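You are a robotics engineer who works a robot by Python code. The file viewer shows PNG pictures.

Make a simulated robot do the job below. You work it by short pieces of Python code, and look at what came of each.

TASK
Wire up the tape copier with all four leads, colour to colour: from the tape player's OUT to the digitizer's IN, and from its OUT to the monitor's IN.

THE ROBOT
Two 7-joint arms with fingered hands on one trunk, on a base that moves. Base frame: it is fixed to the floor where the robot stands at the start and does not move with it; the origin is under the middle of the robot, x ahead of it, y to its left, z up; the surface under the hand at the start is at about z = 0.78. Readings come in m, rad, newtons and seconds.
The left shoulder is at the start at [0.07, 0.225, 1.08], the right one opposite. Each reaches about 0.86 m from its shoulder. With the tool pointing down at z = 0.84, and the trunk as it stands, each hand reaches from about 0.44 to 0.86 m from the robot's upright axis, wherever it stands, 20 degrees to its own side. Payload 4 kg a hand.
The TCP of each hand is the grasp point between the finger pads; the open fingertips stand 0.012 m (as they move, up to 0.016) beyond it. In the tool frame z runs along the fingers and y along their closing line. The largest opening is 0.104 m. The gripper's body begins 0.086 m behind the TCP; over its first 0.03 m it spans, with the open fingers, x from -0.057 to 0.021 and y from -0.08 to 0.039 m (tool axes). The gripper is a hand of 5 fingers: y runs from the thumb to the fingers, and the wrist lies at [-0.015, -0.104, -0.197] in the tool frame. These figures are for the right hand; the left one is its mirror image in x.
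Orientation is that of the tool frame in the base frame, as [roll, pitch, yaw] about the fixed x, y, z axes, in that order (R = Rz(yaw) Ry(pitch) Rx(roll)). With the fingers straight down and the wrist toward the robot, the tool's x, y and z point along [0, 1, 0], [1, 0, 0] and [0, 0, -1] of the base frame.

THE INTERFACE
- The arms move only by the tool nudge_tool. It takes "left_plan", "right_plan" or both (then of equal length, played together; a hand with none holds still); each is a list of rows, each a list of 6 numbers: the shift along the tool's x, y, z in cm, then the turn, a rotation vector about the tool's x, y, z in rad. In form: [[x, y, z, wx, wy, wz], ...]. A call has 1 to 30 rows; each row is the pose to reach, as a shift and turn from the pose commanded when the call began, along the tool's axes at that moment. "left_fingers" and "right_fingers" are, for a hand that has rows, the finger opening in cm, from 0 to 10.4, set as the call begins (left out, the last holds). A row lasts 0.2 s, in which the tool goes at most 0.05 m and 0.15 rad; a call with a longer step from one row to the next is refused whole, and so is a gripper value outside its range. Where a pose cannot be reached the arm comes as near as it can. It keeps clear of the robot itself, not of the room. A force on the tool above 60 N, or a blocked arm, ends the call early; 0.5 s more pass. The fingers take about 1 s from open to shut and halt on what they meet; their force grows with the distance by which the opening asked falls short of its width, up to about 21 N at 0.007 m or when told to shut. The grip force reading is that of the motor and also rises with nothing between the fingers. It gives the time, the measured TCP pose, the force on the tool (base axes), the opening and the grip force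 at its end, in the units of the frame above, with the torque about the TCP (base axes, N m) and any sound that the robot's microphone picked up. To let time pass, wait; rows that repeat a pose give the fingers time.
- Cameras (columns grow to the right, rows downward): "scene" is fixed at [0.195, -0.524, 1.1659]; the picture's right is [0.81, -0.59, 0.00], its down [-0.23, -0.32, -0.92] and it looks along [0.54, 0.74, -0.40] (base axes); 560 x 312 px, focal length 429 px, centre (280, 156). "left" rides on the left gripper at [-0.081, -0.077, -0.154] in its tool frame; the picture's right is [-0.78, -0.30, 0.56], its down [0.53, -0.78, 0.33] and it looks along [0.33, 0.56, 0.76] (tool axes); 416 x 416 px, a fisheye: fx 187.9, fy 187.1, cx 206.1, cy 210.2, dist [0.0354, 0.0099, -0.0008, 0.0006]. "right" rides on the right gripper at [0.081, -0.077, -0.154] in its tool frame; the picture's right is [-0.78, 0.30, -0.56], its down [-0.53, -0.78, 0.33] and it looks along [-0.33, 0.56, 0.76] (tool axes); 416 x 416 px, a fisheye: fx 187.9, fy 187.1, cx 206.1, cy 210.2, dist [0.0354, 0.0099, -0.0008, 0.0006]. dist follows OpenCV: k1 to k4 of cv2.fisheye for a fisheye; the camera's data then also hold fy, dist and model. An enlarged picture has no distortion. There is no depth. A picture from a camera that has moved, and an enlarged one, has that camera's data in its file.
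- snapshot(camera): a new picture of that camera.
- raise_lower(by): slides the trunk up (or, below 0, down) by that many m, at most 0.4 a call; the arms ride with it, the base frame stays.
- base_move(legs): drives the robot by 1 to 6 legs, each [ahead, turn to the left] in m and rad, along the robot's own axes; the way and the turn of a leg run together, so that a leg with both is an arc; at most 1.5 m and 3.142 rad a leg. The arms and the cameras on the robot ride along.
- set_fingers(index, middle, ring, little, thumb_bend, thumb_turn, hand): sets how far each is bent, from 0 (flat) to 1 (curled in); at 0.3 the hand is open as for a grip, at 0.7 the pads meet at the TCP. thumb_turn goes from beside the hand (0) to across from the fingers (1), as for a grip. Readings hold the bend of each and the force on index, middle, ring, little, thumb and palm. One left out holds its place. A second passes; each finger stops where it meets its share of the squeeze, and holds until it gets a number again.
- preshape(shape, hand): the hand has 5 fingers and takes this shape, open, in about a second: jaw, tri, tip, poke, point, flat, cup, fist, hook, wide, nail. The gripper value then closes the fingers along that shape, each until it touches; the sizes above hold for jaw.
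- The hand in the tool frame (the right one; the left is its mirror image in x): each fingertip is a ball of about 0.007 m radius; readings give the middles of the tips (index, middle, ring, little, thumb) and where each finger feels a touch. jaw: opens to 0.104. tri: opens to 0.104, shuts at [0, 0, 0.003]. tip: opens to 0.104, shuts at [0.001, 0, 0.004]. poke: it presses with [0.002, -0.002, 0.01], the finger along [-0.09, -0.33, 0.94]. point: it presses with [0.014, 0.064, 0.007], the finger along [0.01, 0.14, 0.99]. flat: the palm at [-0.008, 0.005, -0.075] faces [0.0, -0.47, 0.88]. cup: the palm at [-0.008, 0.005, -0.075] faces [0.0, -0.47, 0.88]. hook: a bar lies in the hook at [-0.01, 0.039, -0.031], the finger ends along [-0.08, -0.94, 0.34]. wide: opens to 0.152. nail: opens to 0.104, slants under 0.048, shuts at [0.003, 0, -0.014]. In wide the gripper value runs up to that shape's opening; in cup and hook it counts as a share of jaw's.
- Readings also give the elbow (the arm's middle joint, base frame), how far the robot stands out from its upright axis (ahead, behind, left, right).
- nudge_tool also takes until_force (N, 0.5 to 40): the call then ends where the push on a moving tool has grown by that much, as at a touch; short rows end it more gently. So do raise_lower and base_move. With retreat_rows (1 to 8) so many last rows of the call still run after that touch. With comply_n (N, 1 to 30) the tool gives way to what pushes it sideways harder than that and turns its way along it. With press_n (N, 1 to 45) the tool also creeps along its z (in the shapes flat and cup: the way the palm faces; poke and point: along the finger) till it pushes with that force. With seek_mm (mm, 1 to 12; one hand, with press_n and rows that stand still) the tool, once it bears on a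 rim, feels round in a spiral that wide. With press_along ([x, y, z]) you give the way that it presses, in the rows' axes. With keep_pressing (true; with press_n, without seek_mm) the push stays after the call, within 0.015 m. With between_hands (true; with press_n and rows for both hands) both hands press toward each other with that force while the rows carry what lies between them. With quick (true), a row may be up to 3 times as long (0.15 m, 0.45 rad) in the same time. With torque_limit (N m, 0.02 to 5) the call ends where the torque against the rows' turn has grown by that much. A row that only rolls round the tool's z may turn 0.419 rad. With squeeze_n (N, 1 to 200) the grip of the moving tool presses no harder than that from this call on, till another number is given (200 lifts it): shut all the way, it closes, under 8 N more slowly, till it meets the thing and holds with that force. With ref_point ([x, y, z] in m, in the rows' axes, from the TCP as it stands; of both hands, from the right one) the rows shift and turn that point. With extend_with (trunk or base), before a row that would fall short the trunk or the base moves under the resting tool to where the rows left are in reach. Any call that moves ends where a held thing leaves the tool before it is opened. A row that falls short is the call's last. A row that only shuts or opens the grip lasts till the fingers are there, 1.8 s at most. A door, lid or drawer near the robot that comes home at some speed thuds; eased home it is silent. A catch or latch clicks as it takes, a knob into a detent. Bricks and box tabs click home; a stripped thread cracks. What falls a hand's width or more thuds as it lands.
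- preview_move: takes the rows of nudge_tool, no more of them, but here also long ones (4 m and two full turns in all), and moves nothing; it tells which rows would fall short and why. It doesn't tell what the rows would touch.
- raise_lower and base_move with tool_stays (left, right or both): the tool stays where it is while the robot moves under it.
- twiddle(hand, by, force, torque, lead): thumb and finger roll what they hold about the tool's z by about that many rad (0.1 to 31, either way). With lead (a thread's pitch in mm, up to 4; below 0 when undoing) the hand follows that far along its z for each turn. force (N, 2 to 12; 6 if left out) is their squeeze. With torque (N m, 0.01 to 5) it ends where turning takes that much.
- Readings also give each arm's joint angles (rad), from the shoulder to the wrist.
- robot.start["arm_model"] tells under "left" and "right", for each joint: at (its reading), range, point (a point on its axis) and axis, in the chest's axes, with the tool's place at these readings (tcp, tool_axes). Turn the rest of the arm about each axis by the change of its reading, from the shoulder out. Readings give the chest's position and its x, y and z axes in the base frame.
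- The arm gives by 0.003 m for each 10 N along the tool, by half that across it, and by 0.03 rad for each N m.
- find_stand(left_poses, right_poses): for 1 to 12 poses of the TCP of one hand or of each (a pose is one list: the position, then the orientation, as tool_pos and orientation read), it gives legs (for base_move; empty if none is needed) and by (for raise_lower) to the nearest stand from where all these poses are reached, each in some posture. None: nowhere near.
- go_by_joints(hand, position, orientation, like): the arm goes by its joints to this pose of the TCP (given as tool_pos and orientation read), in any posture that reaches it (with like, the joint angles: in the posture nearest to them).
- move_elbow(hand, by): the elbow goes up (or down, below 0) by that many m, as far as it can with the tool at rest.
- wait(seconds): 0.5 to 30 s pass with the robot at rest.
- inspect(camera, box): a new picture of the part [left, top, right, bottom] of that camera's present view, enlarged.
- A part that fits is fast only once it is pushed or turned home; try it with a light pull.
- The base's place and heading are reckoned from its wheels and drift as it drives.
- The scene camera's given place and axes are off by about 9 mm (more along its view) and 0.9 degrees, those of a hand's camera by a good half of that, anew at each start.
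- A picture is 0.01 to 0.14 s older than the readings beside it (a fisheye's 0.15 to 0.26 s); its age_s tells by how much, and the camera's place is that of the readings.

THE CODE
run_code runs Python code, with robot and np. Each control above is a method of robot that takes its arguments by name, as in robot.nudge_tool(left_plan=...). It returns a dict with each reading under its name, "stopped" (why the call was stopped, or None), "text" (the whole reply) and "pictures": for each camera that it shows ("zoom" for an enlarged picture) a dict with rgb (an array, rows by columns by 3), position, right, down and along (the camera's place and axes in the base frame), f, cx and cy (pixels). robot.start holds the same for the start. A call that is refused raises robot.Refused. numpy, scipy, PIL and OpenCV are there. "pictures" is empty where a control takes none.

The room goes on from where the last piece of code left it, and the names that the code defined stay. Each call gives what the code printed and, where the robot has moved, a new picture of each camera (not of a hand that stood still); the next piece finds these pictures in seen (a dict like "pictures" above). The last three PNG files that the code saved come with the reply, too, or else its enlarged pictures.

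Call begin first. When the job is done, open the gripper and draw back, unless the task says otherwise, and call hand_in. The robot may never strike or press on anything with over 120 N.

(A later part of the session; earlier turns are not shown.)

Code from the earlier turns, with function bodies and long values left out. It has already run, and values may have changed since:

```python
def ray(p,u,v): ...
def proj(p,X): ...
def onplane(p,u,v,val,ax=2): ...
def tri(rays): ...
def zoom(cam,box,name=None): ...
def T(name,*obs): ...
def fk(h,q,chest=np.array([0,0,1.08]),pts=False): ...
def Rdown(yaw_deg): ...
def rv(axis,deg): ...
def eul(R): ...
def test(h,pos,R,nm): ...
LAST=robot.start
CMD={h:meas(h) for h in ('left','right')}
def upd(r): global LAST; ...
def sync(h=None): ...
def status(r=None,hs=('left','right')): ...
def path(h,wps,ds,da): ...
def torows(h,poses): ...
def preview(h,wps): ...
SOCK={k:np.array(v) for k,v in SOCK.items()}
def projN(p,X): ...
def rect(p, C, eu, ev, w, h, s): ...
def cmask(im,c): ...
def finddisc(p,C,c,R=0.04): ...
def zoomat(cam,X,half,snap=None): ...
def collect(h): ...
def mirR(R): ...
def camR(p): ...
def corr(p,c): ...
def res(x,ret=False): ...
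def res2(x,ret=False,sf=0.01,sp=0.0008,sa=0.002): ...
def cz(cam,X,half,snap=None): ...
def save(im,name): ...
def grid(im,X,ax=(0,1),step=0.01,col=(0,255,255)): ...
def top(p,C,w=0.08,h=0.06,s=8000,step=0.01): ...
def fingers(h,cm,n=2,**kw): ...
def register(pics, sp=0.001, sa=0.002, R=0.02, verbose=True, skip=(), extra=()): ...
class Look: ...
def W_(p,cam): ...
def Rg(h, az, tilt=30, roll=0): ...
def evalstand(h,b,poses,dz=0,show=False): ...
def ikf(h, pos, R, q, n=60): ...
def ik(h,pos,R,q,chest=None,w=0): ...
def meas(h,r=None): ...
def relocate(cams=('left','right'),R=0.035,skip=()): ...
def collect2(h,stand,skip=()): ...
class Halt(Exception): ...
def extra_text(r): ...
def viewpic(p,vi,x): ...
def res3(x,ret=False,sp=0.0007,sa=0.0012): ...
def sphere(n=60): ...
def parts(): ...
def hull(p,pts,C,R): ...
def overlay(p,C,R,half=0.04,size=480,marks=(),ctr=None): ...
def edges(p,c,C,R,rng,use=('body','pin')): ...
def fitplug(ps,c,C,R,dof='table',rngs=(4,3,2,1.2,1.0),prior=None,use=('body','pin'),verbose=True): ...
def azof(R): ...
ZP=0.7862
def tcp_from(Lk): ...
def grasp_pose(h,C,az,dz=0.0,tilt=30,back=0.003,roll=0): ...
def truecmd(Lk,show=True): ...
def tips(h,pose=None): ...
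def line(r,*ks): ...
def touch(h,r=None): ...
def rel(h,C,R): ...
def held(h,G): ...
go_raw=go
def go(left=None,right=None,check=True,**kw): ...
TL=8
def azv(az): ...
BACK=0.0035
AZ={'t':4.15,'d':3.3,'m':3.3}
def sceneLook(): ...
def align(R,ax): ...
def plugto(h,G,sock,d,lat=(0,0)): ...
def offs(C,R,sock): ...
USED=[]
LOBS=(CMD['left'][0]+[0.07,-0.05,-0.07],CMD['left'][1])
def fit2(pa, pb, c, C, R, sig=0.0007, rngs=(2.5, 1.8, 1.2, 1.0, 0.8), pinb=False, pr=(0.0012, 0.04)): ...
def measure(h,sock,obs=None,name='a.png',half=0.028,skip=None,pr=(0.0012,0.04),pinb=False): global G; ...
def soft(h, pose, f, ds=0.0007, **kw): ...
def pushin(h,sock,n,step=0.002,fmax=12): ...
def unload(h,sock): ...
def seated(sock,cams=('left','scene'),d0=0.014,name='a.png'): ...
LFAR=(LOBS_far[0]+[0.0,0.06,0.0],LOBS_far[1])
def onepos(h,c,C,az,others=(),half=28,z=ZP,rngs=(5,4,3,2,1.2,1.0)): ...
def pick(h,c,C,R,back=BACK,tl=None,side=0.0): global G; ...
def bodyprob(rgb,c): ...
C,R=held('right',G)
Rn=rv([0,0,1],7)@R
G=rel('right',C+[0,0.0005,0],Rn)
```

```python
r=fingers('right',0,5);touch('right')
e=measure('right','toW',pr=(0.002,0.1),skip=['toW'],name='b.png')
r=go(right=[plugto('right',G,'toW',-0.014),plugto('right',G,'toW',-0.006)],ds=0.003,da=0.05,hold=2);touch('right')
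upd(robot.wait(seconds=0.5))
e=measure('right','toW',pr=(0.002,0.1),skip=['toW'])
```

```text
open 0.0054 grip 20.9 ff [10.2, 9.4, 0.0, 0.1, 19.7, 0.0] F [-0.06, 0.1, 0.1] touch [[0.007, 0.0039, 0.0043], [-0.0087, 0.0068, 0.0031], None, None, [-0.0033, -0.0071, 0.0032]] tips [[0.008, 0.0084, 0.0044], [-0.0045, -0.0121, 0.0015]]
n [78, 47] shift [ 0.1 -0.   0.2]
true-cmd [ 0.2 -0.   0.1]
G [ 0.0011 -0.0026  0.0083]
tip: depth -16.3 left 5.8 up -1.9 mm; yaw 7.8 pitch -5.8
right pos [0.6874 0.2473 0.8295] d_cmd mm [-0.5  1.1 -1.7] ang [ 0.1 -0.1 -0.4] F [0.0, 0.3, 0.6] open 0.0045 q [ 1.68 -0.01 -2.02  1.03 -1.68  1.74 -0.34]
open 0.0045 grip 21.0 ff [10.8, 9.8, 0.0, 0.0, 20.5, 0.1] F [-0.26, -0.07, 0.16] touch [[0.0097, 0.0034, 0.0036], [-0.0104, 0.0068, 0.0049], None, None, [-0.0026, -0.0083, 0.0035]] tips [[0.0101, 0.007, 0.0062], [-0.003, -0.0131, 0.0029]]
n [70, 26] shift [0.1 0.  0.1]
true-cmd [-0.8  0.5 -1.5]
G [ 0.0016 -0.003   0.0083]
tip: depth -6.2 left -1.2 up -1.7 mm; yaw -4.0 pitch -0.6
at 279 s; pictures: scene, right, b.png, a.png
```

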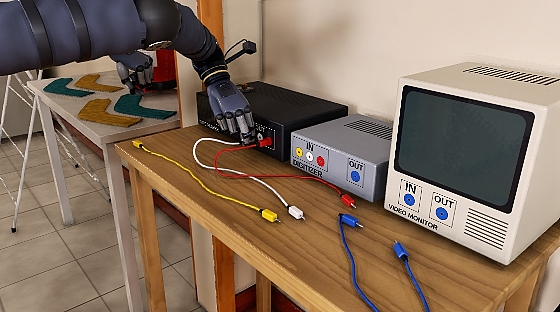

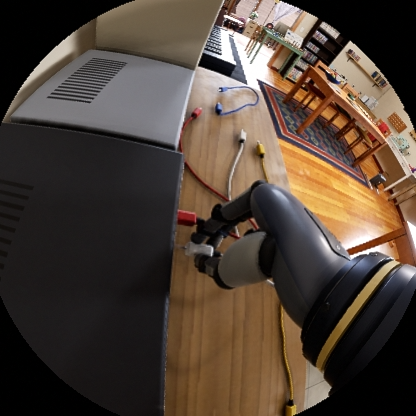

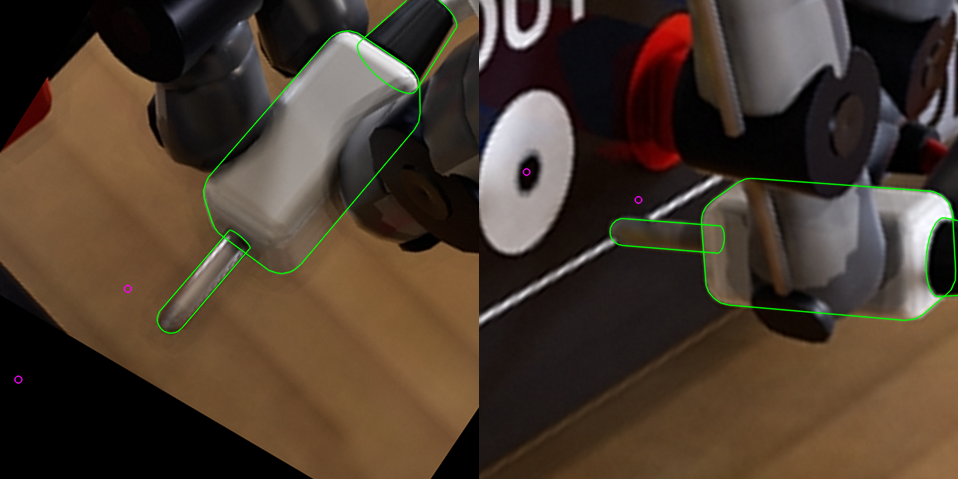

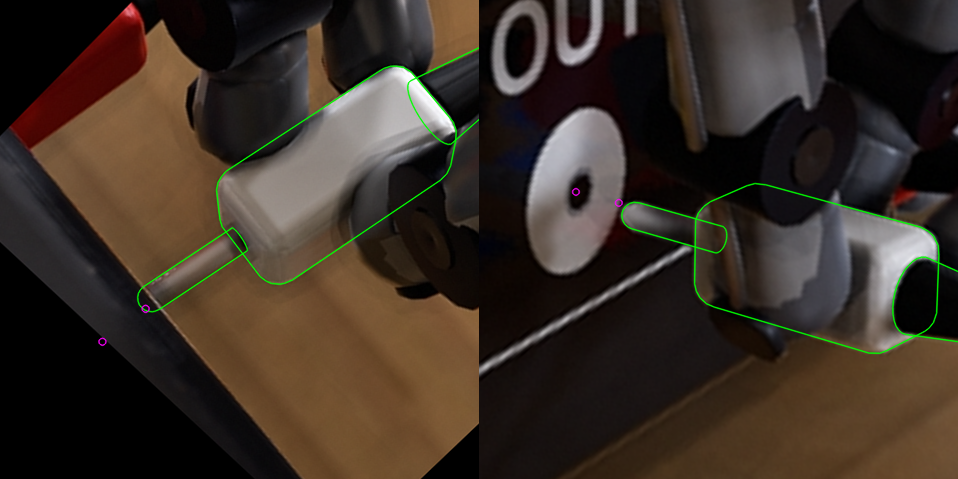

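```python
for d in (-0.004,-0.002):
    r=go(right=plugto('right',G,'toW',d),ds=0.001,da=0.03,hold=2,quiet=True,check=False);touch('right')
    upd(robot.wait(seconds=0.5))
    e=measure('right','toW',pr=(0.002,0.1),skip=['toW'])
```

```text
open 0.0045 grip 21.6 ff [10.6, 9.7, 0.1, 0.0, 20.6, 0.0] F [0.14, -0.19, -0.27] touch [[0.0085, 0.0029, 0.0042], [-0.0103, 0.0071, 0.0042], None, None, [-0.0021, -0.0081, 0.0025]] tips [[0.0101, 0.007, 0.0062], [-0.003, -0.0131, 0.0029]]
n [67, 31] shift [-0.3 -0.3  0.1]
true-cmd [0.8 0.6 1.4]
G [ 0.0014 -0.0028  0.0088]
tip: depth -3.3 left 0.7 up 0.8 mm; yaw 0.7 pitch -0.2
open 0.0045 grip 21.0 ff [10.8, 10.0, 0.1, 0.0, 20.6, 0.0] F [0.0, 0.25, -0.17] touch [[0.0087, 0.0035, 0.0045], [-0.0102, 0.0071, 0.0043], None, None, [-0.002, -0.0081, 0.0032]] tips [[0.0101, 0.007, 0.0062], [-0.003, -0.0131, 0.0029]]
n [63, 38] shift [-0.4 -0.4  0.3]
true-cmd [-0.6  0.3 -0.5]
G [ 0.0015 -0.0029  0.0084]
tip: depth -2.5 left 0.2 up 0.1 mm; yaw -0.5 pitch 0.5
at 282 s; pictures: scene, right, a.png
```

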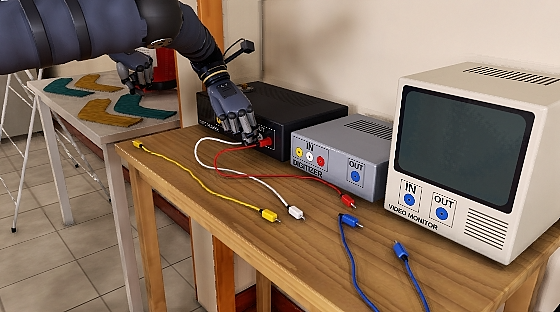

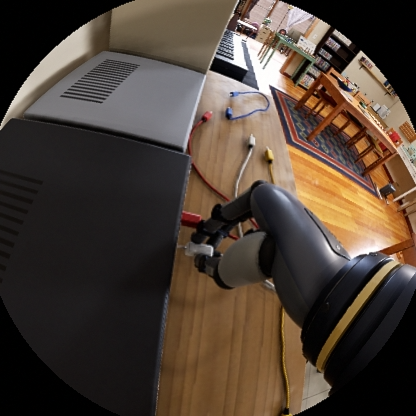

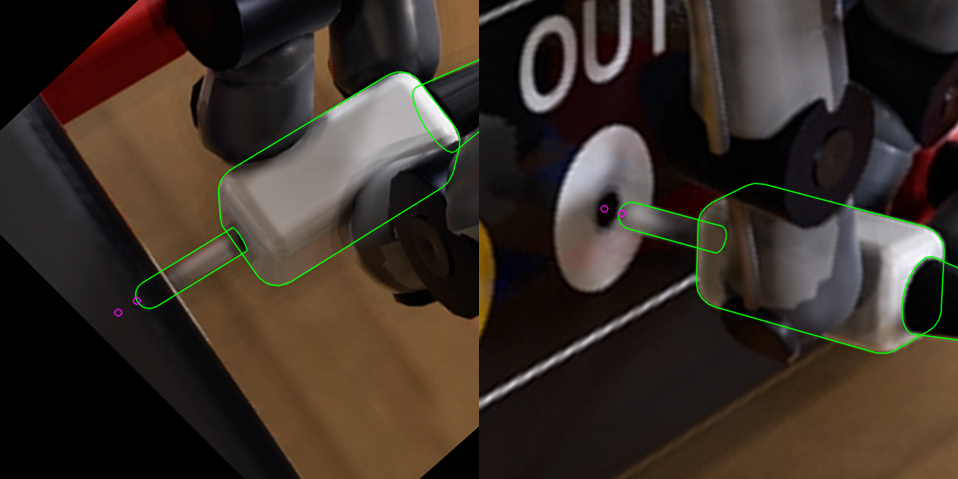

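```python
r=soft('right',plugto('right',G,'toW',0.005),4.5)
upd(robot.wait(seconds=0.5));touch('right')
e=measure('right','toW',pr=(0.002,0.05),skip=['toW'])
```

```text
right pos [0.6959 0.2462 0.8309] d_cmd mm [-2.6 -0.2 -0.3] ang [-0.2  0.2 -0.1] F [-3.1, -0.7, 0.7] open 0.0044 q [ 1.69 -0.01 -2.02  1.03 -1.71  1.7  -0.4 ]
open 0.0044 grip 20.6 ff [10.7, 10.0, 0.1, 0.1, 20.7, 0.0] F [-3.1, -0.7, 0.7] touch [[0.0091, 0.0028, 0.0039], [-0.0102, 0.0067, 0.0045], None, None, [-0.0022, -0.0074, 0.0029]] tips [[0.0101, 0.007, 0.0062], [-0.003, -0.0131, 0.0029]]
open 0.0044 grip 20.9 ff [10.6, 9.9, 0.0, 0.0, 20.8, 0.0] F [-1.58, 0.0, 0.26] touch [[0.0086, 0.0029, 0.0044], [-0.0098, 0.0073, 0.0038], None, None, [-0.0017, -0.0081, 0.0028]] tips [[0.0101, 0.007, 0.0062], [-0.003, -0.0131, 0.0029]]
n [37, 42] shift [ 0.2  0.2 -0.1]
true-cmd [-1.7 -0.3  0. ]
G [ 0.0014 -0.0029  0.0084]
tip: depth 3.2 left -0.1 up 0.3 mm; yaw 0.2 pitch 0.5
at 285 s; pictures: scene, right, a.png
```

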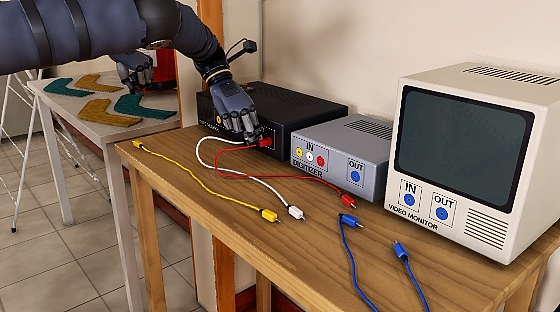

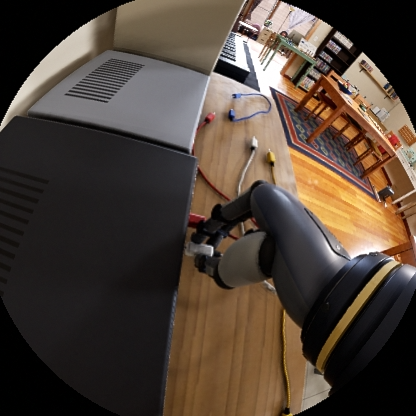

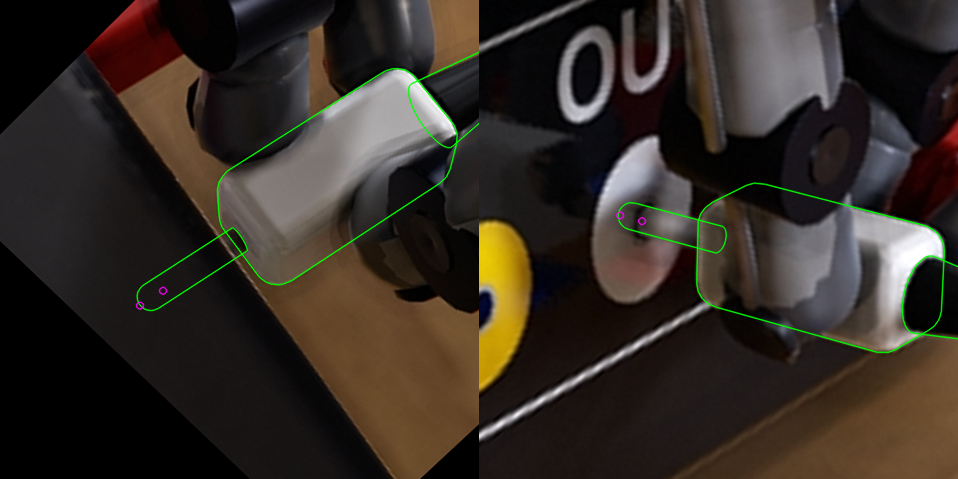

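```python
pushin('right','toW',7,fmax=13)
pushin('right','toW',6,step=0.0012,fmax=14.5)
L=Look('left',skip=tuple(USED)+('toW',),verbose=False);ax=azv(AZ['t']);C=SOCK['toW']-ax*0.014;Rs=rv([0,0,1],AZ['t'])
pb=L.z(C,20);pc=sceneLook().z(C,40);save(np.hstack([overlay(p,C,Rs,0.035) for p in (pb,pc)]),'a.png')
```

```text
adv 3.4 F [-3.1 -0.8  0.5] ff [11.1, 9.9, 0.0, 0.0, 20.5, 0.0] touch [[0.009, 0.0029, 0.004], [-0.0102, 0.0071, 0.0043], [-0.0019, -0.0084, 0.0032]]
adv 6.9 F [-2.5 -0.1  0.3] ff [11.4, 9.7, 0.1, 0.0, 21.9, 0.1] touch [[0.0061, 0.0032, 0.0044], [-0.0113, 0.0069, 0.0039], [-0.0025, -0.0081, 0.0023]]
adv 7.0 F [-4.   0.5  0.8] ff [11.3, 10.1, 0.0, 0.0, 22.1, 0.0] touch [[0.0056, 0.0023, 0.005], [-0.0111, 0.0078, 0.0042], [-0.0025, -0.0081, 0.0028]]
adv 7.7 F [-5.9  0.   1.2] ff [11.0, 10.1, 0.0, 0.0, 21.3, 0.0] touch [[0.0064, 0.0034, 0.0039], [-0.0121, 0.0068, 0.0044], [-0.0039, -0.0089, 0.0025]]
adv 10.6 F [-8.4 -0.6  1.5] ff [11.1, 11.8, 0.1, 0.0, 23.0, 0.1] touch [[0.0063, 0.0033, 0.0056], [-0.0125, 0.0065, 0.0043], [-0.0041, -0.0087, 0.0028]]
adv 10.8 F [-9.5 -1.3  1.4] ff [11.2, 11.7, 0.0, 0.0, 22.4, 0.1] touch [[0.0054, 0.0029, 0.0053], [-0.0123, 0.0074, 0.0039], [-0.0054, -0.008, 0.0022]]
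adv 13.3 F [-9.1  0.   1.2] ff [11.0, 12.6, 0.1, 0.1, 23.0, 0.0] touch [[0.0063, 0.0035, 0.0054], [-0.0117, 0.0078, 0.0032], [-0.0055, -0.008, 0.0034]]
adv 0.5 F [-10.4  -1.1   1.3] ff [11.2, 14.0, 0.1, 0.0, 22.6, 0.1] touch [[0.006, 0.0034, 0.0044], [-0.0113, 0.009, 0.0026], [-0.0051, -0.0078, 0.0039]]
adv 1.0 F [-12.8  -0.3   1.7] ff [11.2, 15.7, 0.0, 0.0, 22.6, 0.0] touch [[0.0066, 0.0025, 0.0046], [-0.0111, 0.0116, 0.0034], [-0.0053, -0.0081, 0.0031]]
adv 0.4 F [-14.6   0.5   1.3] ff [10.7, 16.3, 0.0, 0.0, 22.1, 0.0] touch [[0.0065, 0.0028, 0.0046], [-0.0118, 0.0095, 0.003], [-0.0044, -0.0079, 0.0027]]
at 297 s; pictures: scene, right, a.png
```

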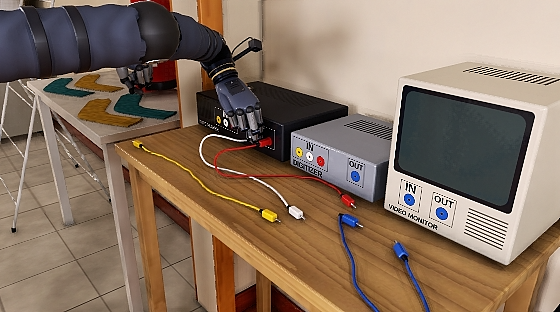

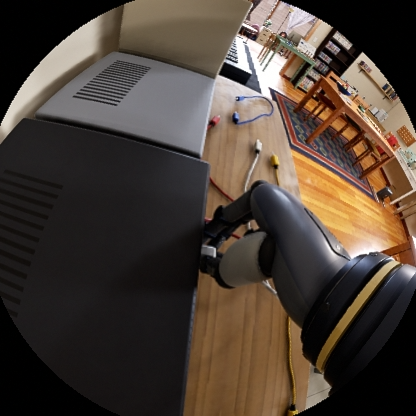

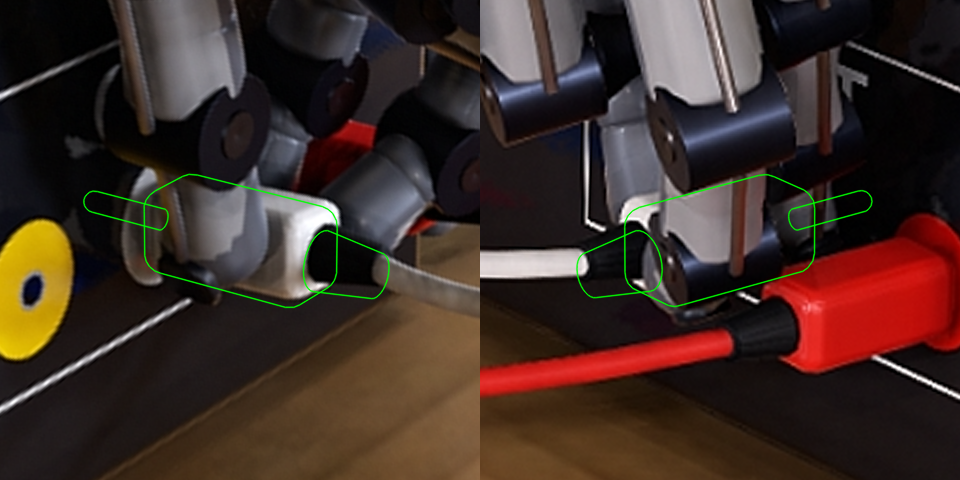

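```python
unload('right','toW')
r=fingers('right',1.8,5);touch('right');sync('right')
p,R=CMD['right'];ax=azv(AZ['t'])
r=go(right=[(p-ax*0.002+[0,0,0.003],R),(p-ax*0.008+[0,0,0.03],R),(p-ax*0.05+[0,0,0.08],R)],ds=0.004,until_force=6);touch('right')
upd(robot.wait(seconds=0.6))
USED.append('toW')
e=seated('toW');e=seated('toR',name='b.png')
```

```text
[-11.42, -1.19, 2.04] [-8.59, -1.24, 0.1] [-5.02, -0.83, 1.27] [-4.7, -0.58, 0.03] [-4.51, -0.55, 1.48] [-1.17, -0.21, 1.19] 
open 0.0195 grip 0.1 ff [0.1, 9.3, 0.0, 0.0, 0.1, 0.0] F [-4.38, 2.08, -0.05] touch [None, [-0.0014, 0.0297, -0.0011], None, None, None] tips [[0.0084, 0.0164, 0.0041], [0.0, -0.0169, 0.0027]]
right pos [0.6575 0.2445 0.9112] d_cmd mm [ 1.5 -3.3 -1. ] ang [-0.  -0.3  0.2] F [-0.2, 0.2, -0.5] open 0.018 q [ 1.82  0.11 -1.89  1.28 -1.68  1.87 -0.33]
open 0.018 grip 0.0 ff [0.0, 0.0, 0.0, 0.0, 0.0, 0.0] F [-0.2, 0.2, -0.5] touch None tips [[0.0084, 0.0164, 0.0041], [0.0, -0.0169, 0.0027]]
tip: depth 13.5 left -0.2 up -0.1 mm; yaw -1.3 pitch -0.9
roll 3.4
tip: depth 14.0 left 0.1 up 0.0 mm; yaw 0.9 pitch -0.1
roll 4.2
at 312 s; pictures: scene, right, a.png, b.png
```

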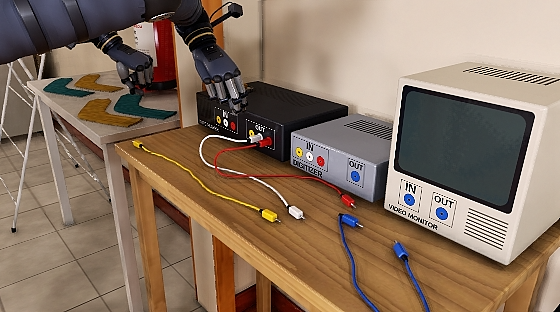

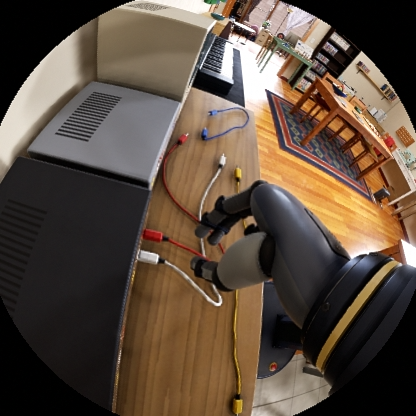

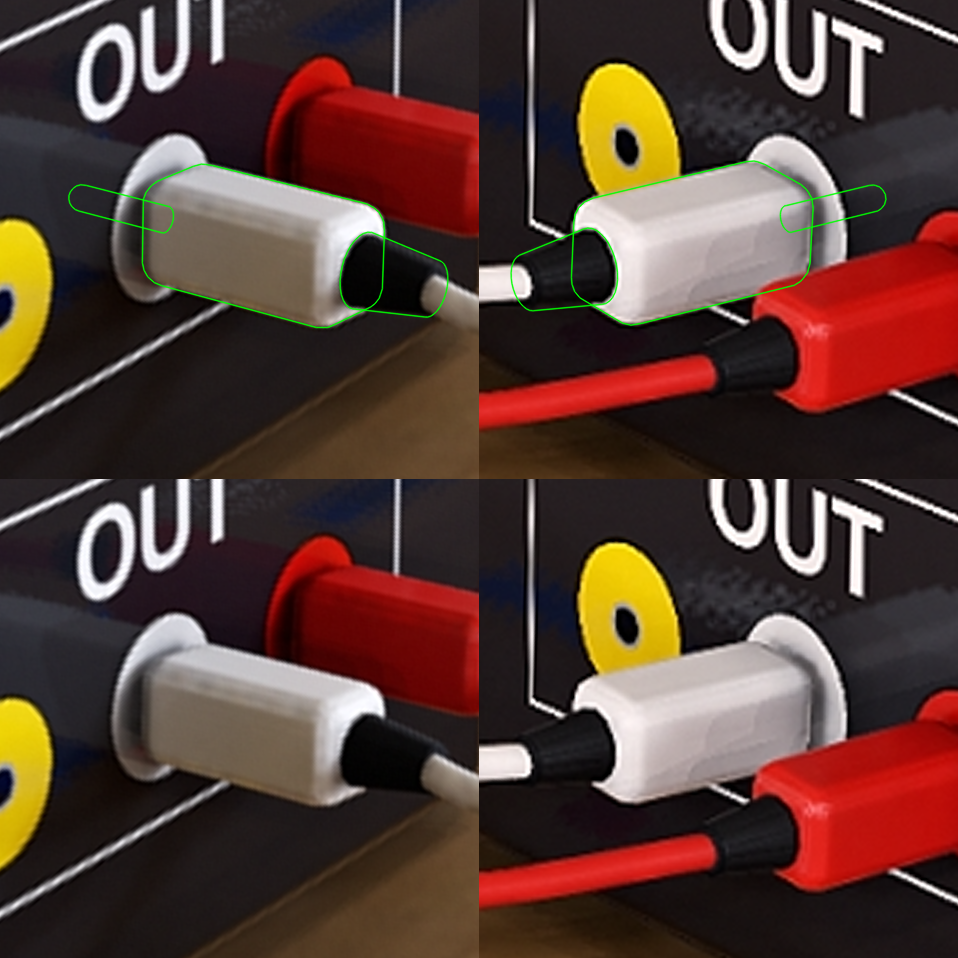

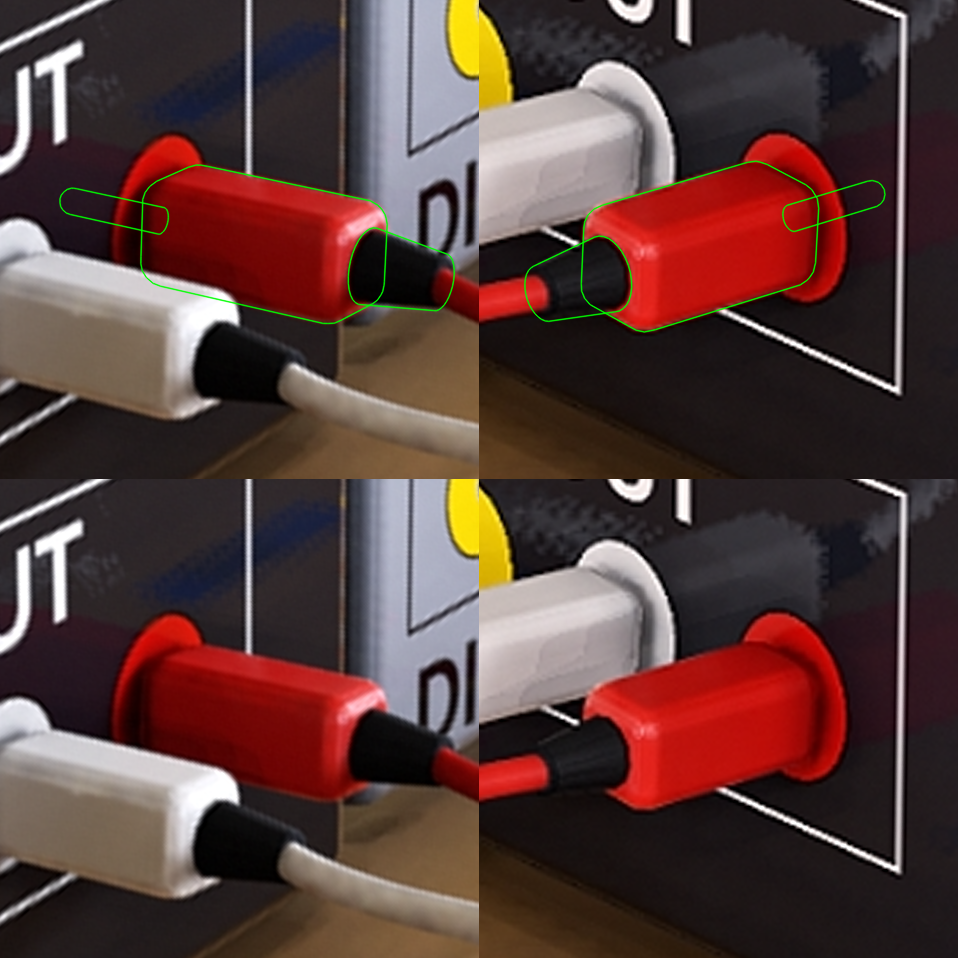

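```python
def press_home(h,sock,roll=0,f=13,back=0.006,tilt=30):
    ax=azv(AZ[sock[0]]);C=SOCK[sock]-ax*0.0145;az=AZ[sock[0]]
    upd(robot.preshape(shape='tip',hand=h));fingers(h,1.9,5)
    go(**{h:grasp_pose(h,C-ax*0.02,az,0.04,tilt,back,roll)},ds=0.015,da=0.08,quiet=True)
    go(**{h:grasp_pose(h,C,az,0.022,tilt,back,roll)},ds=0.006,hold=1,quiet=True,until_force=4)
    upd(robot.wait(seconds=0.5))
    Lk=Look(h,skip=tuple(USED),verbose=False);truecmd(Lk)
    # own-camera sight of the plug fixes the sideways error
    pa=Lk.z(C,30);Cm,Rm=fitplug([pa],sock[-1],C,rv([0,0,1],az),rngs=(2.5,2,1.2,1.0),use=('body',));d=Cm-C;d-=ax*(d@ax);print('seen off',(d*1000).round(1))
    go(**{h:grasp_pose(h,C+np.clip(d,-0.002,0.002),az,0.0015,tilt,back,roll)},ds=0.002,hold=2,until_force=4,quiet=True);touch(h)
    fingers(h,0,6,squeeze_n=200);touch(h)
    pushin(h,sock,9,step=0.0012,fmax=f)
def letgo(h,sock,op=1.8,shift=0):
    unload(h,sock);fingers(h,op,5);touch(h);sync(h)
    p,R=CMD[h];ax=azv(AZ[sock[0]]);sd=azv(AZ[sock[0]]+90)*shift
    go(**{h:[(p-ax*0.002+sd+[0,0,0.003],R),(p-ax*0.008+sd+[0,0,0.03],R),(p-ax*0.05+[0,0,0.08],R)]},ds=0.004,until_force=7)
    upd(robot.wait(seconds=0.6))
PINCH={'right':np.array([0.0004,-0.0008,0.004]),'left':np.array([-0.0004,-0.0008,0.004])}
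press_home('right','toW',roll=-12)
letgo('right','toW')
e=seated('toW')
```

```text
true-cmd [ 2.8 -4.2 -0.8] [-0.12 -0.06  0.38]
plug W [0.7109 0.2501 0.8235] az 3.5 el 0.0 roll 0.0 n 46 med 0.06 bias -0.04 inl 1.00
seen off [-0.   0.5  0. ]
open 0.0177 grip 0.2 ff [0.0, 0.0, 0.1, 0.1, 0.0, 0.1] F [-0.37, 0.29, -0.12] touch None tips [[-0.0006, 0.0159, 0.0046], [-0.0001, -0.0187, 0.003]]
open 0.0091 grip 20.6 ff [19.3, 0.0, 0.1, 0.1, 17.5, 0.1] F [-0.88, -0.73, 0.15] touch [[0.0028, 0.0079, 0.0029], None, None, None, [0.0, -0.0054, 0.0025]] tips [[0.0019, 0.0115, 0.0045], [-0.0002, -0.0101, 0.0023]]
adv 0.3 F [-3.4 -1.6 -0.2] ff [19.3, 0.0, 0.0, 0.1, 17.9, 0.1] touch [[0.0021, 0.0068, 0.0025], [0.0004, -0.007, 0.0025]]
adv 0.4 F [-7.2 -0.9 -0.1] ff [18.7, 0.1, 0.1, 0.1, 18.4, 0.0] touch [[0.0016, 0.0082, 0.003], [-0.0004, -0.006, 0.0033]]
adv 0.4 F [-7.2 -0.7 -0.1] ff [18.7, 0.1, 0.0, 0.0, 18.5, 0.0] touch [[0.0015, 0.0075, 0.0029], [-0.0005, -0.0065, 0.0031]]
adv 0.5 F [-9.2 -1.3 -0. ] ff [18.8, 0.0, 0.0, 0.0, 18.4, 0.0] touch [[0.0011, 0.0076, 0.0029], [-0.0004, -0.0061, 0.0026]]
adv 0.6 F [-9.3 -1.6 -0.2] ff [18.9, 0.0, 0.1, 0.0, 18.3, 0.0] touch [[0.0019, 0.008, 0.003], [0.001, -0.0052, 0.0025]]
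adv 2.3 F [-11.9  -1.2  -0.3] ff [19.2, 0.0, 0.1, 0.1, 18.3, 0.1] touch [[0.0022, 0.0075, 0.0026], [-0.0006, -0.0059, 0.0034]]
adv 2.8 F [-14.9  -2.2   0.2] ff [19.6, 0.1, 0.0, 0.0, 18.2, 0.0] touch [[0.002, 0.0078, 0.0036], [0.0001, -0.0074, 0.0031]]
[-11.05, -2.89, -0.19] [-8.85, -1.11, -0.28] [-7.51, 0.53, 0.19] [-4.99, 0.44, -0.4] [-4.19, 0.05, -0.17] [-2.45, 1.55, -0.15] 
open 0.0183 grip 0.0 ff [0.0, 0.1, 0.0, 0.1, 0.0, 0.0] F [-0.54, 0.23, 0.21] touch None tips [[0.0011, 0.0163, 0.0036], [0.0011, -0.0172, 0.0024]]
right pos [0.6532 0.245  0.9096] d_cmd mm [-0.1  0.7  0.3] ang [0. 0. 0.] F [-0.9, -0.1, 0.3] open 0.0184 q [ 1.87  0.09 -2.04  1.59 -1.96  1.84 -0.16]
tip: depth 14.0 left 0.0 up -0.0 mm; yaw 0.2 pitch -0.3
roll -2.3
at 346 s; pictures: scene, right, a.png
```

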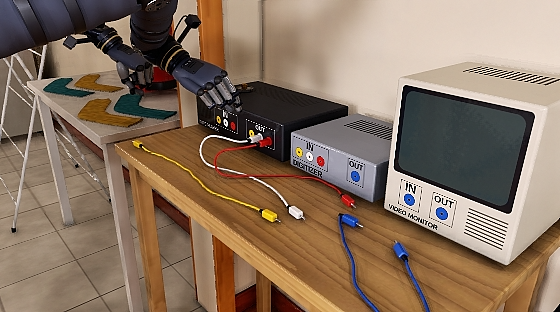

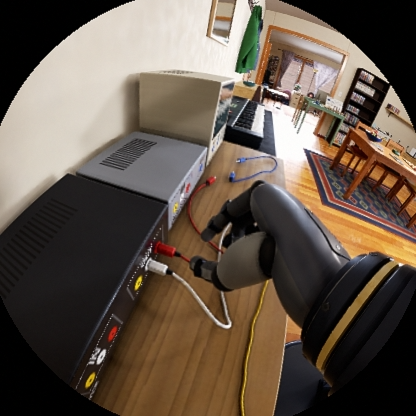

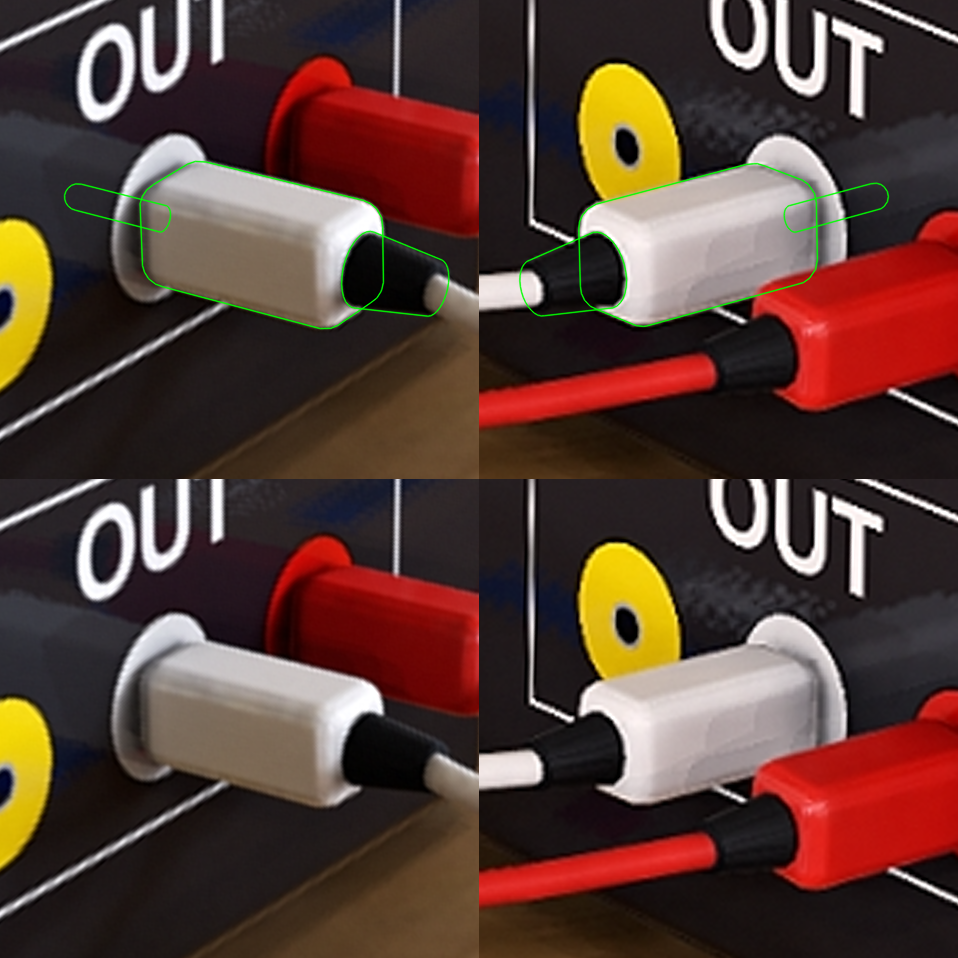

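```python
go(left=LFAR)
upd(robot.preshape(shape='tri',hand='right'));fingers('right',2.2,5)
Cy=np.array([0.516,0.471,ZP])
r=go(right=[([0.58,0.32,0.93],Rg('right',45,TL)),([0.53,0.44,0.89],Rg('right',92,TL)),grasp_pose('right',Cy,96,0.04,TL,BACK)],ds=0.025);print(r['right_elbow'])
upd(robot.wait(seconds=0.6))
Cy,Ry=onepos('right','Y',Cy,96,['left'])
```

```text
left pos [0.5028 0.6823 0.9446] d_cmd mm [-2.5 -1.1 -0.1] ang [-0.1 -0.1  0. ] F [-0.5, 0.2, 0.6] open 0.0001 q [ 1.13  1.72 -1.    2.16  1.95 -0.93 -0.59]
right pos [0.5171 0.4683 0.8297] d_cmd mm [-0.1  1.6 -0.4] ang [ 0.2 -0.2  0.3] F [-0.1, -0.4, 0.0] open 0.022 q [ 1.79  0.02 -1.94  1.88 -2.18  1.17 -1.18]
[0.4374, 0.1385, 1.1419]
reg ['diR', 'diY', 'tiR', 'tiW', 'tiY', 'toY'] before 1.24 after 0.06 mm [ 1.  -0.1 -0.3] [-0.02 -0.02  0.08]
true-cmd [ 0.9  1.9 -0.1] [ 0.24 -0.19  0.27]
plug Y [0.514  0.4722 0.7862] az 97.0 el 0.0 roll 0.0 n 106 med 0.07 bias 0.07 inl 0.95
reg ['diR', 'diY', 'doB', 'miB', 'moB', 'tiR', 'tiW', 'tiY', 'toY'] before 3.76 after 0.07 mm [-0.1 -1.1  1.2] [-0.09 -0.12 -0.01]
at 356 s; pictures: scene, right, left, a.png
```

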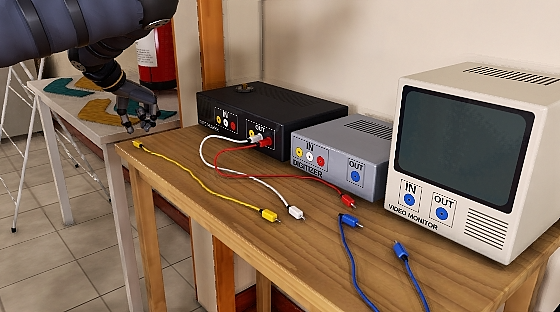

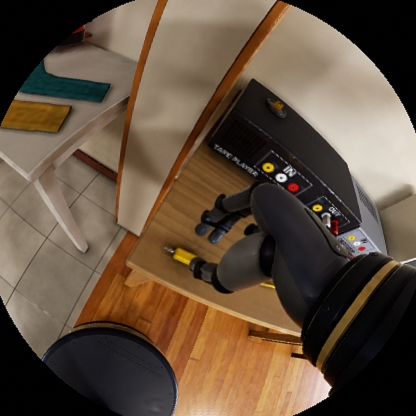

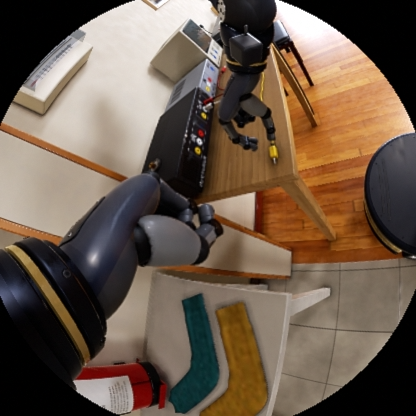

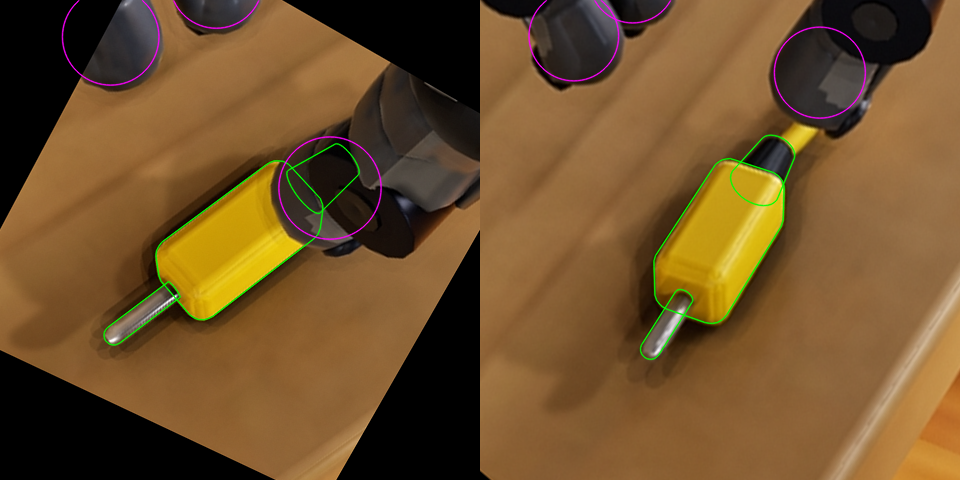

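```python
PINCH={'right':np.array([0.0002,-0.0012,0.004]),'left':np.array([-0.0002,-0.0012,0.004])}
TL=6;BACK=0.0027
pick('right','Y',Cy,Ry,back=BACK,tl=TL)
```

```text
reg ['diR', 'diW', 'diY', 'tiR', 'tiW', 'tiY', 'toY'] before 1.70 after 0.34 mm [ 1.2 -0.4  0.5] [ 0.02 -0.07  0.06]
true-cmd [-1.9  0.3  0.2] [0.32 0.15 0.22]
plug Y [0.5132 0.4723 0.7862] az 96.5 el 0.0 roll 0.0 n 104 med 0.13 bias 0.11 inl 0.72
open 0.022 grip 0.0 ff [0.1, 0.0, 0.1, 0.0, 0.1, 0.0] F [0.29, -0.22, 0.29] touch None tips [[0.0093, 0.0186, 0.0038], [0.0001, -0.0191, 0.0027]]
0.0038 [-0.45, 0.3, 0.08] None
0.0028 [0.31, -0.01, 0.83] [None, [-0.0133, 0.0158, 0.0109], None, None, None]
0.0018 [-0.04, -0.9, 1.93] [None, [-0.0132, 0.0167, 0.0125], None, None, None]
open 0.0096 grip 6.2 ff [3.1, 4.6, 0.0, 0.0, 5.8, 0.1] F [0.67, 0.0, 1.97] touch [[0.009, 0.006, 0.0034], [-0.011, 0.0063, 0.0062], None, None, [-0.0004, -0.0068, 0.0027]] tips [[0.0088, 0.0113, 0.0034], [0.0008, -0.0124, 0.003]]
open 0.0076 grip 21.0 ff [9.5, 9.5, 0.0, 0.0, 19.1, 0.0] F [0.42, -0.07, 1.57] touch [[0.0081, 0.006, 0.0044], [-0.0084, 0.0061, 0.0028], None, None, [0.0, -0.0066, 0.0031]] tips [[0.009, 0.0104, 0.0038], [0.0003, -0.0118, 0.0022]]
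true-cmd [ 0.7 -1.8  0.8] [-0.46  0.04 -0.4 ]
plug Y [0.5133 0.4717 0.7862] az 95.3 el 0.0 roll 0.0 n 93 med 0.17 bias 0.14 inl 0.82
G [ 0.004  -0.0017  0.007 ]
at 365 s; pictures: scene, right, a.png
```

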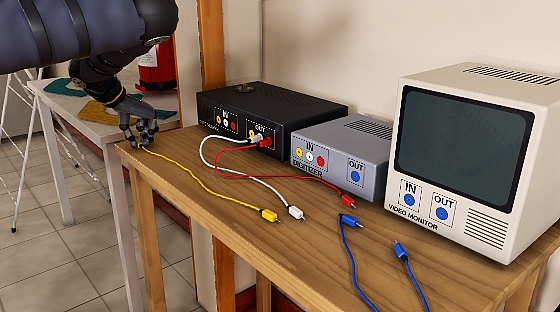

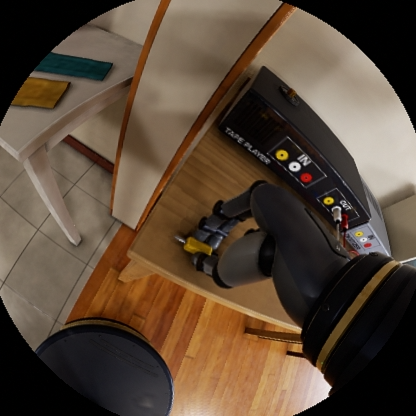

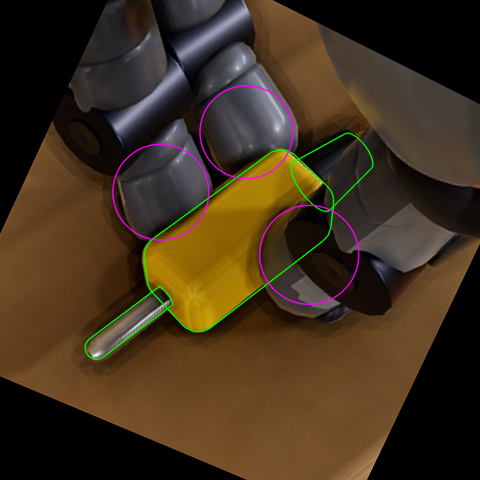

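```python
p,R=CMD['right']
r=go(right=(p+[0,0,0.015],R),ds=0.004,hold=1,quiet=True);touch('right')
Rt=Rg('right',4.15,TL,-10);ax=azv(4.15)
r=go(right=[(p+[0.02,-0.015,0.06],R),([0.58,0.41,0.865],Rg('right',65,TL)),([0.61,0.33,0.865],Rg('right',20,TL,-5)),(SOCK['toY']-ax*0.095+[0,0,0.015],Rt)],ds=0.025,da=0.1);touch('right')
go(left=LOBS,quiet=True)
upd(robot.wait(seconds=0.5))
e=measure('right','toY',pr=(0.002,0.1),name='b.png')
r=go(right=plugto('right',G,'toY',-0.012),ds=0.006,until_force=4,hold=1);touch('right')
upd(robot.wait(seconds=0.5))
e=measure('right','toY',pr=(0.002,0.1),skip=['toY'])
```

```text
open 0.007 grip 21.2 ff [9.5, 9.6, 0.0, 0.0, 18.9, 0.0] F [-0.3, -0.3, -0.2] touch [[0.0076, 0.0055, 0.0037], [-0.0076, 0.006, 0.0036], None, None, [-0.0002, -0.0073, 0.0025]] tips [[0.009, 0.0104, 0.0038], [0.0003, -0.0118, 0.0022]]
right pos [0.6276 0.2749 0.8377] d_cmd mm [-0.7 -0.8 -0.8] ang [-0.2 -0.1  0.2] F [0.3, 1.0, 0.9] open 0.0069 q [ 1.67 -0.04 -1.94  1.26 -1.81  1.95 -0.46]
open 0.0069 grip 21.1 ff [9.6, 10.6, 0.0, 0.0, 20.3, 0.0] F [0.3, 1.0, 0.9] touch [[0.0079, 0.006, 0.0043], [-0.0067, 0.0064, 0.0022], None, None, [0.0, -0.007, 0.0032]] tips [[0.008, 0.0108, 0.0043], [0.0003, -0.0118, 0.0022]]
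n [70, 9] shift [0.2 0.  0.1]
true-cmd [ 0.4  0.4 -0. ]
G [ 0.0045 -0.0017  0.0065]
tip: depth -61.5 left 1.3 up 9.4 mm; yaw 0.5 pitch 1.2
right pos [0.6765 0.2794 0.828 ] d_cmd mm [-1.8  0.7 -1.8] ang [-0.1 -0.1 -0.2] F [0.2, 0.3, 0.1] open 0.0068 q [ 1.54 -0.12 -1.8   0.93 -2.04  1.97 -0.7 ]
open 0.0068 grip 21.0 ff [9.5, 10.6, 0.0, 0.0, 20.2, 0.1] F [0.2, 0.3, 0.1] touch [[0.0086, 0.0055, 0.0034], [-0.0066, 0.006, 0.0032], None, None, [-0.0003, -0.0064, 0.003]] tips [[0.008, 0.0108, 0.0043], [0.0003, -0.0118, 0.0022]]
n [57, 15] shift [0.1 0.1 0. ]
true-cmd [-2.   0.6 -0.9]
G [ 0.0042 -0.0019  0.0065]
tip: depth -14.2 left 0.1 up -1.4 mm; yaw -1.7 pitch -1.1
at 376 s; pictures: scene, right, left, b.png, a.png
```

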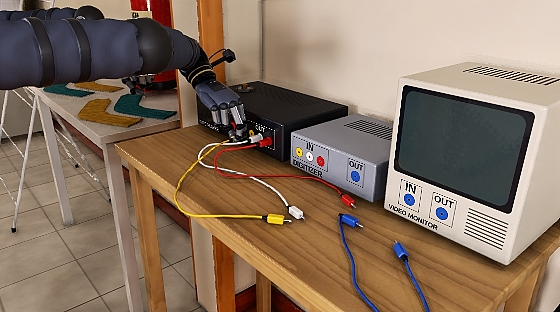

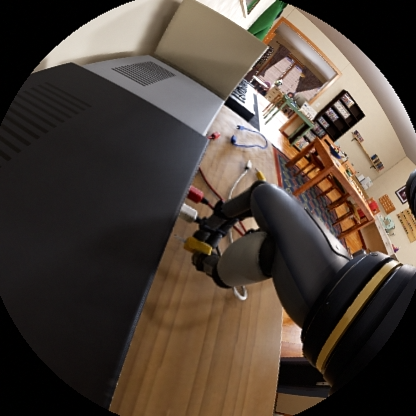

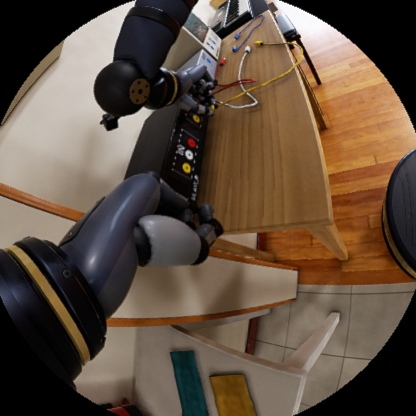

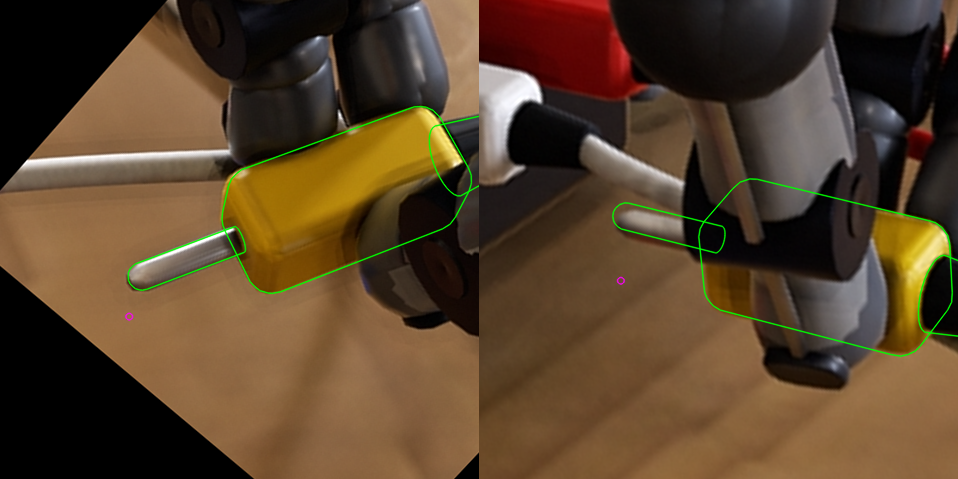

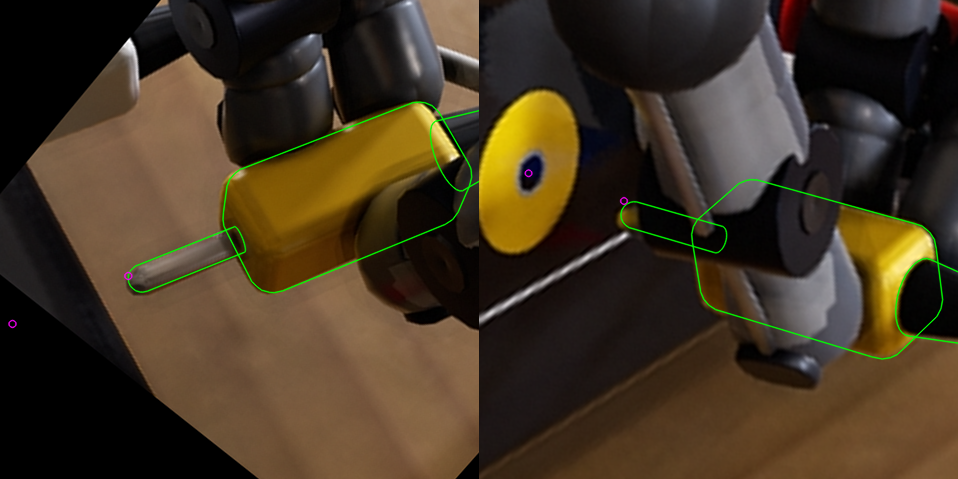

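```python
_bp2=bodyprob
def bodyprob(rgb,c):
    if c!='Y': return _bp2(rgb,c)
    f=rgb.astype(np.float32)+2;G_,B=f[...,1],f[...,2]
    return np.clip(np.minimum(((G_-B)/G_-0.66)/0.12,(G_-45)/15),-1,1).astype(np.float32)
preview('right',plugto('right',G,'toY',0.022))
for d in (-0.006,-0.003):
    r=go(right=plugto('right',G,'toY',d),ds=0.0015,da=0.03,hold=2,quiet=True,check=False);touch('right')
    upd(robot.wait(seconds=0.5))
    e=measure('right','toY',pr=(0.0015,0.06),skip=['toY'])
status(hs=['right'])
```

```text
every row is in reach
right fingertips at the last pose, as now bent (base frame): [[0.716, 0.28, 0.828], [0.701, 0.278, 0.827], [0.674, 0.301, 0.89], [0.661, 0.301, 0.893], [0.706, 0.301, 0.824]]
open 0.0068 grip 21.1 ff [9.4, 10.5, 0.0, 0.1, 20.0, 0.0] F [-0.57, -0.23, -0.34] touch [[0.0082, 0.0058, 0.0035], [-0.0077, 0.0059, 0.0029], None, None, [-0.0003, -0.0071, 0.0029]] tips [[0.008, 0.0108, 0.0043], [0.0003, -0.0118, 0.0022]]
n [57, 26] shift [-0.  -0.3  0.4]
true-cmd [ 1.1 -1.3 -1.1]
G [ 0.0047 -0.0018  0.0061]
tip: depth -4.5 left -1.4 up -1.6 mm; yaw -0.0 pitch -1.7
open 0.0068 grip 20.5 ff [9.4, 10.7, 0.0, 0.0, 20.2, 0.0] F [-0.29, 0.12, -0.11] touch [[0.008, 0.0061, 0.0047], [-0.0074, 0.0056, 0.003], None, None, [-0.0009, -0.0068, 0.0031]] tips [[0.008, 0.0108, 0.0043], [0.0003, -0.0118, 0.0022]]
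n [50, 27] shift [ 0.3  0.6 -0.6]
true-cmd [ 1.6 -0.4  1.3]
G [ 0.0045 -0.0016  0.0068]
tip: depth -1.5 left -0.7 up 1.1 mm; yaw 0.1 pitch 0.7
right pos [0.6874 0.2782 0.831 ] d_cmd mm [-1.  -0.5  0.5] ang [-0.   0.   0.1] F [0.2, -0.3, -0.4] open 0.0068 q [ 1.55 -0.11 -1.81  0.94 -2.07  1.92 -0.7 ]
at 380 s; pictures: scene, right, a.png
```

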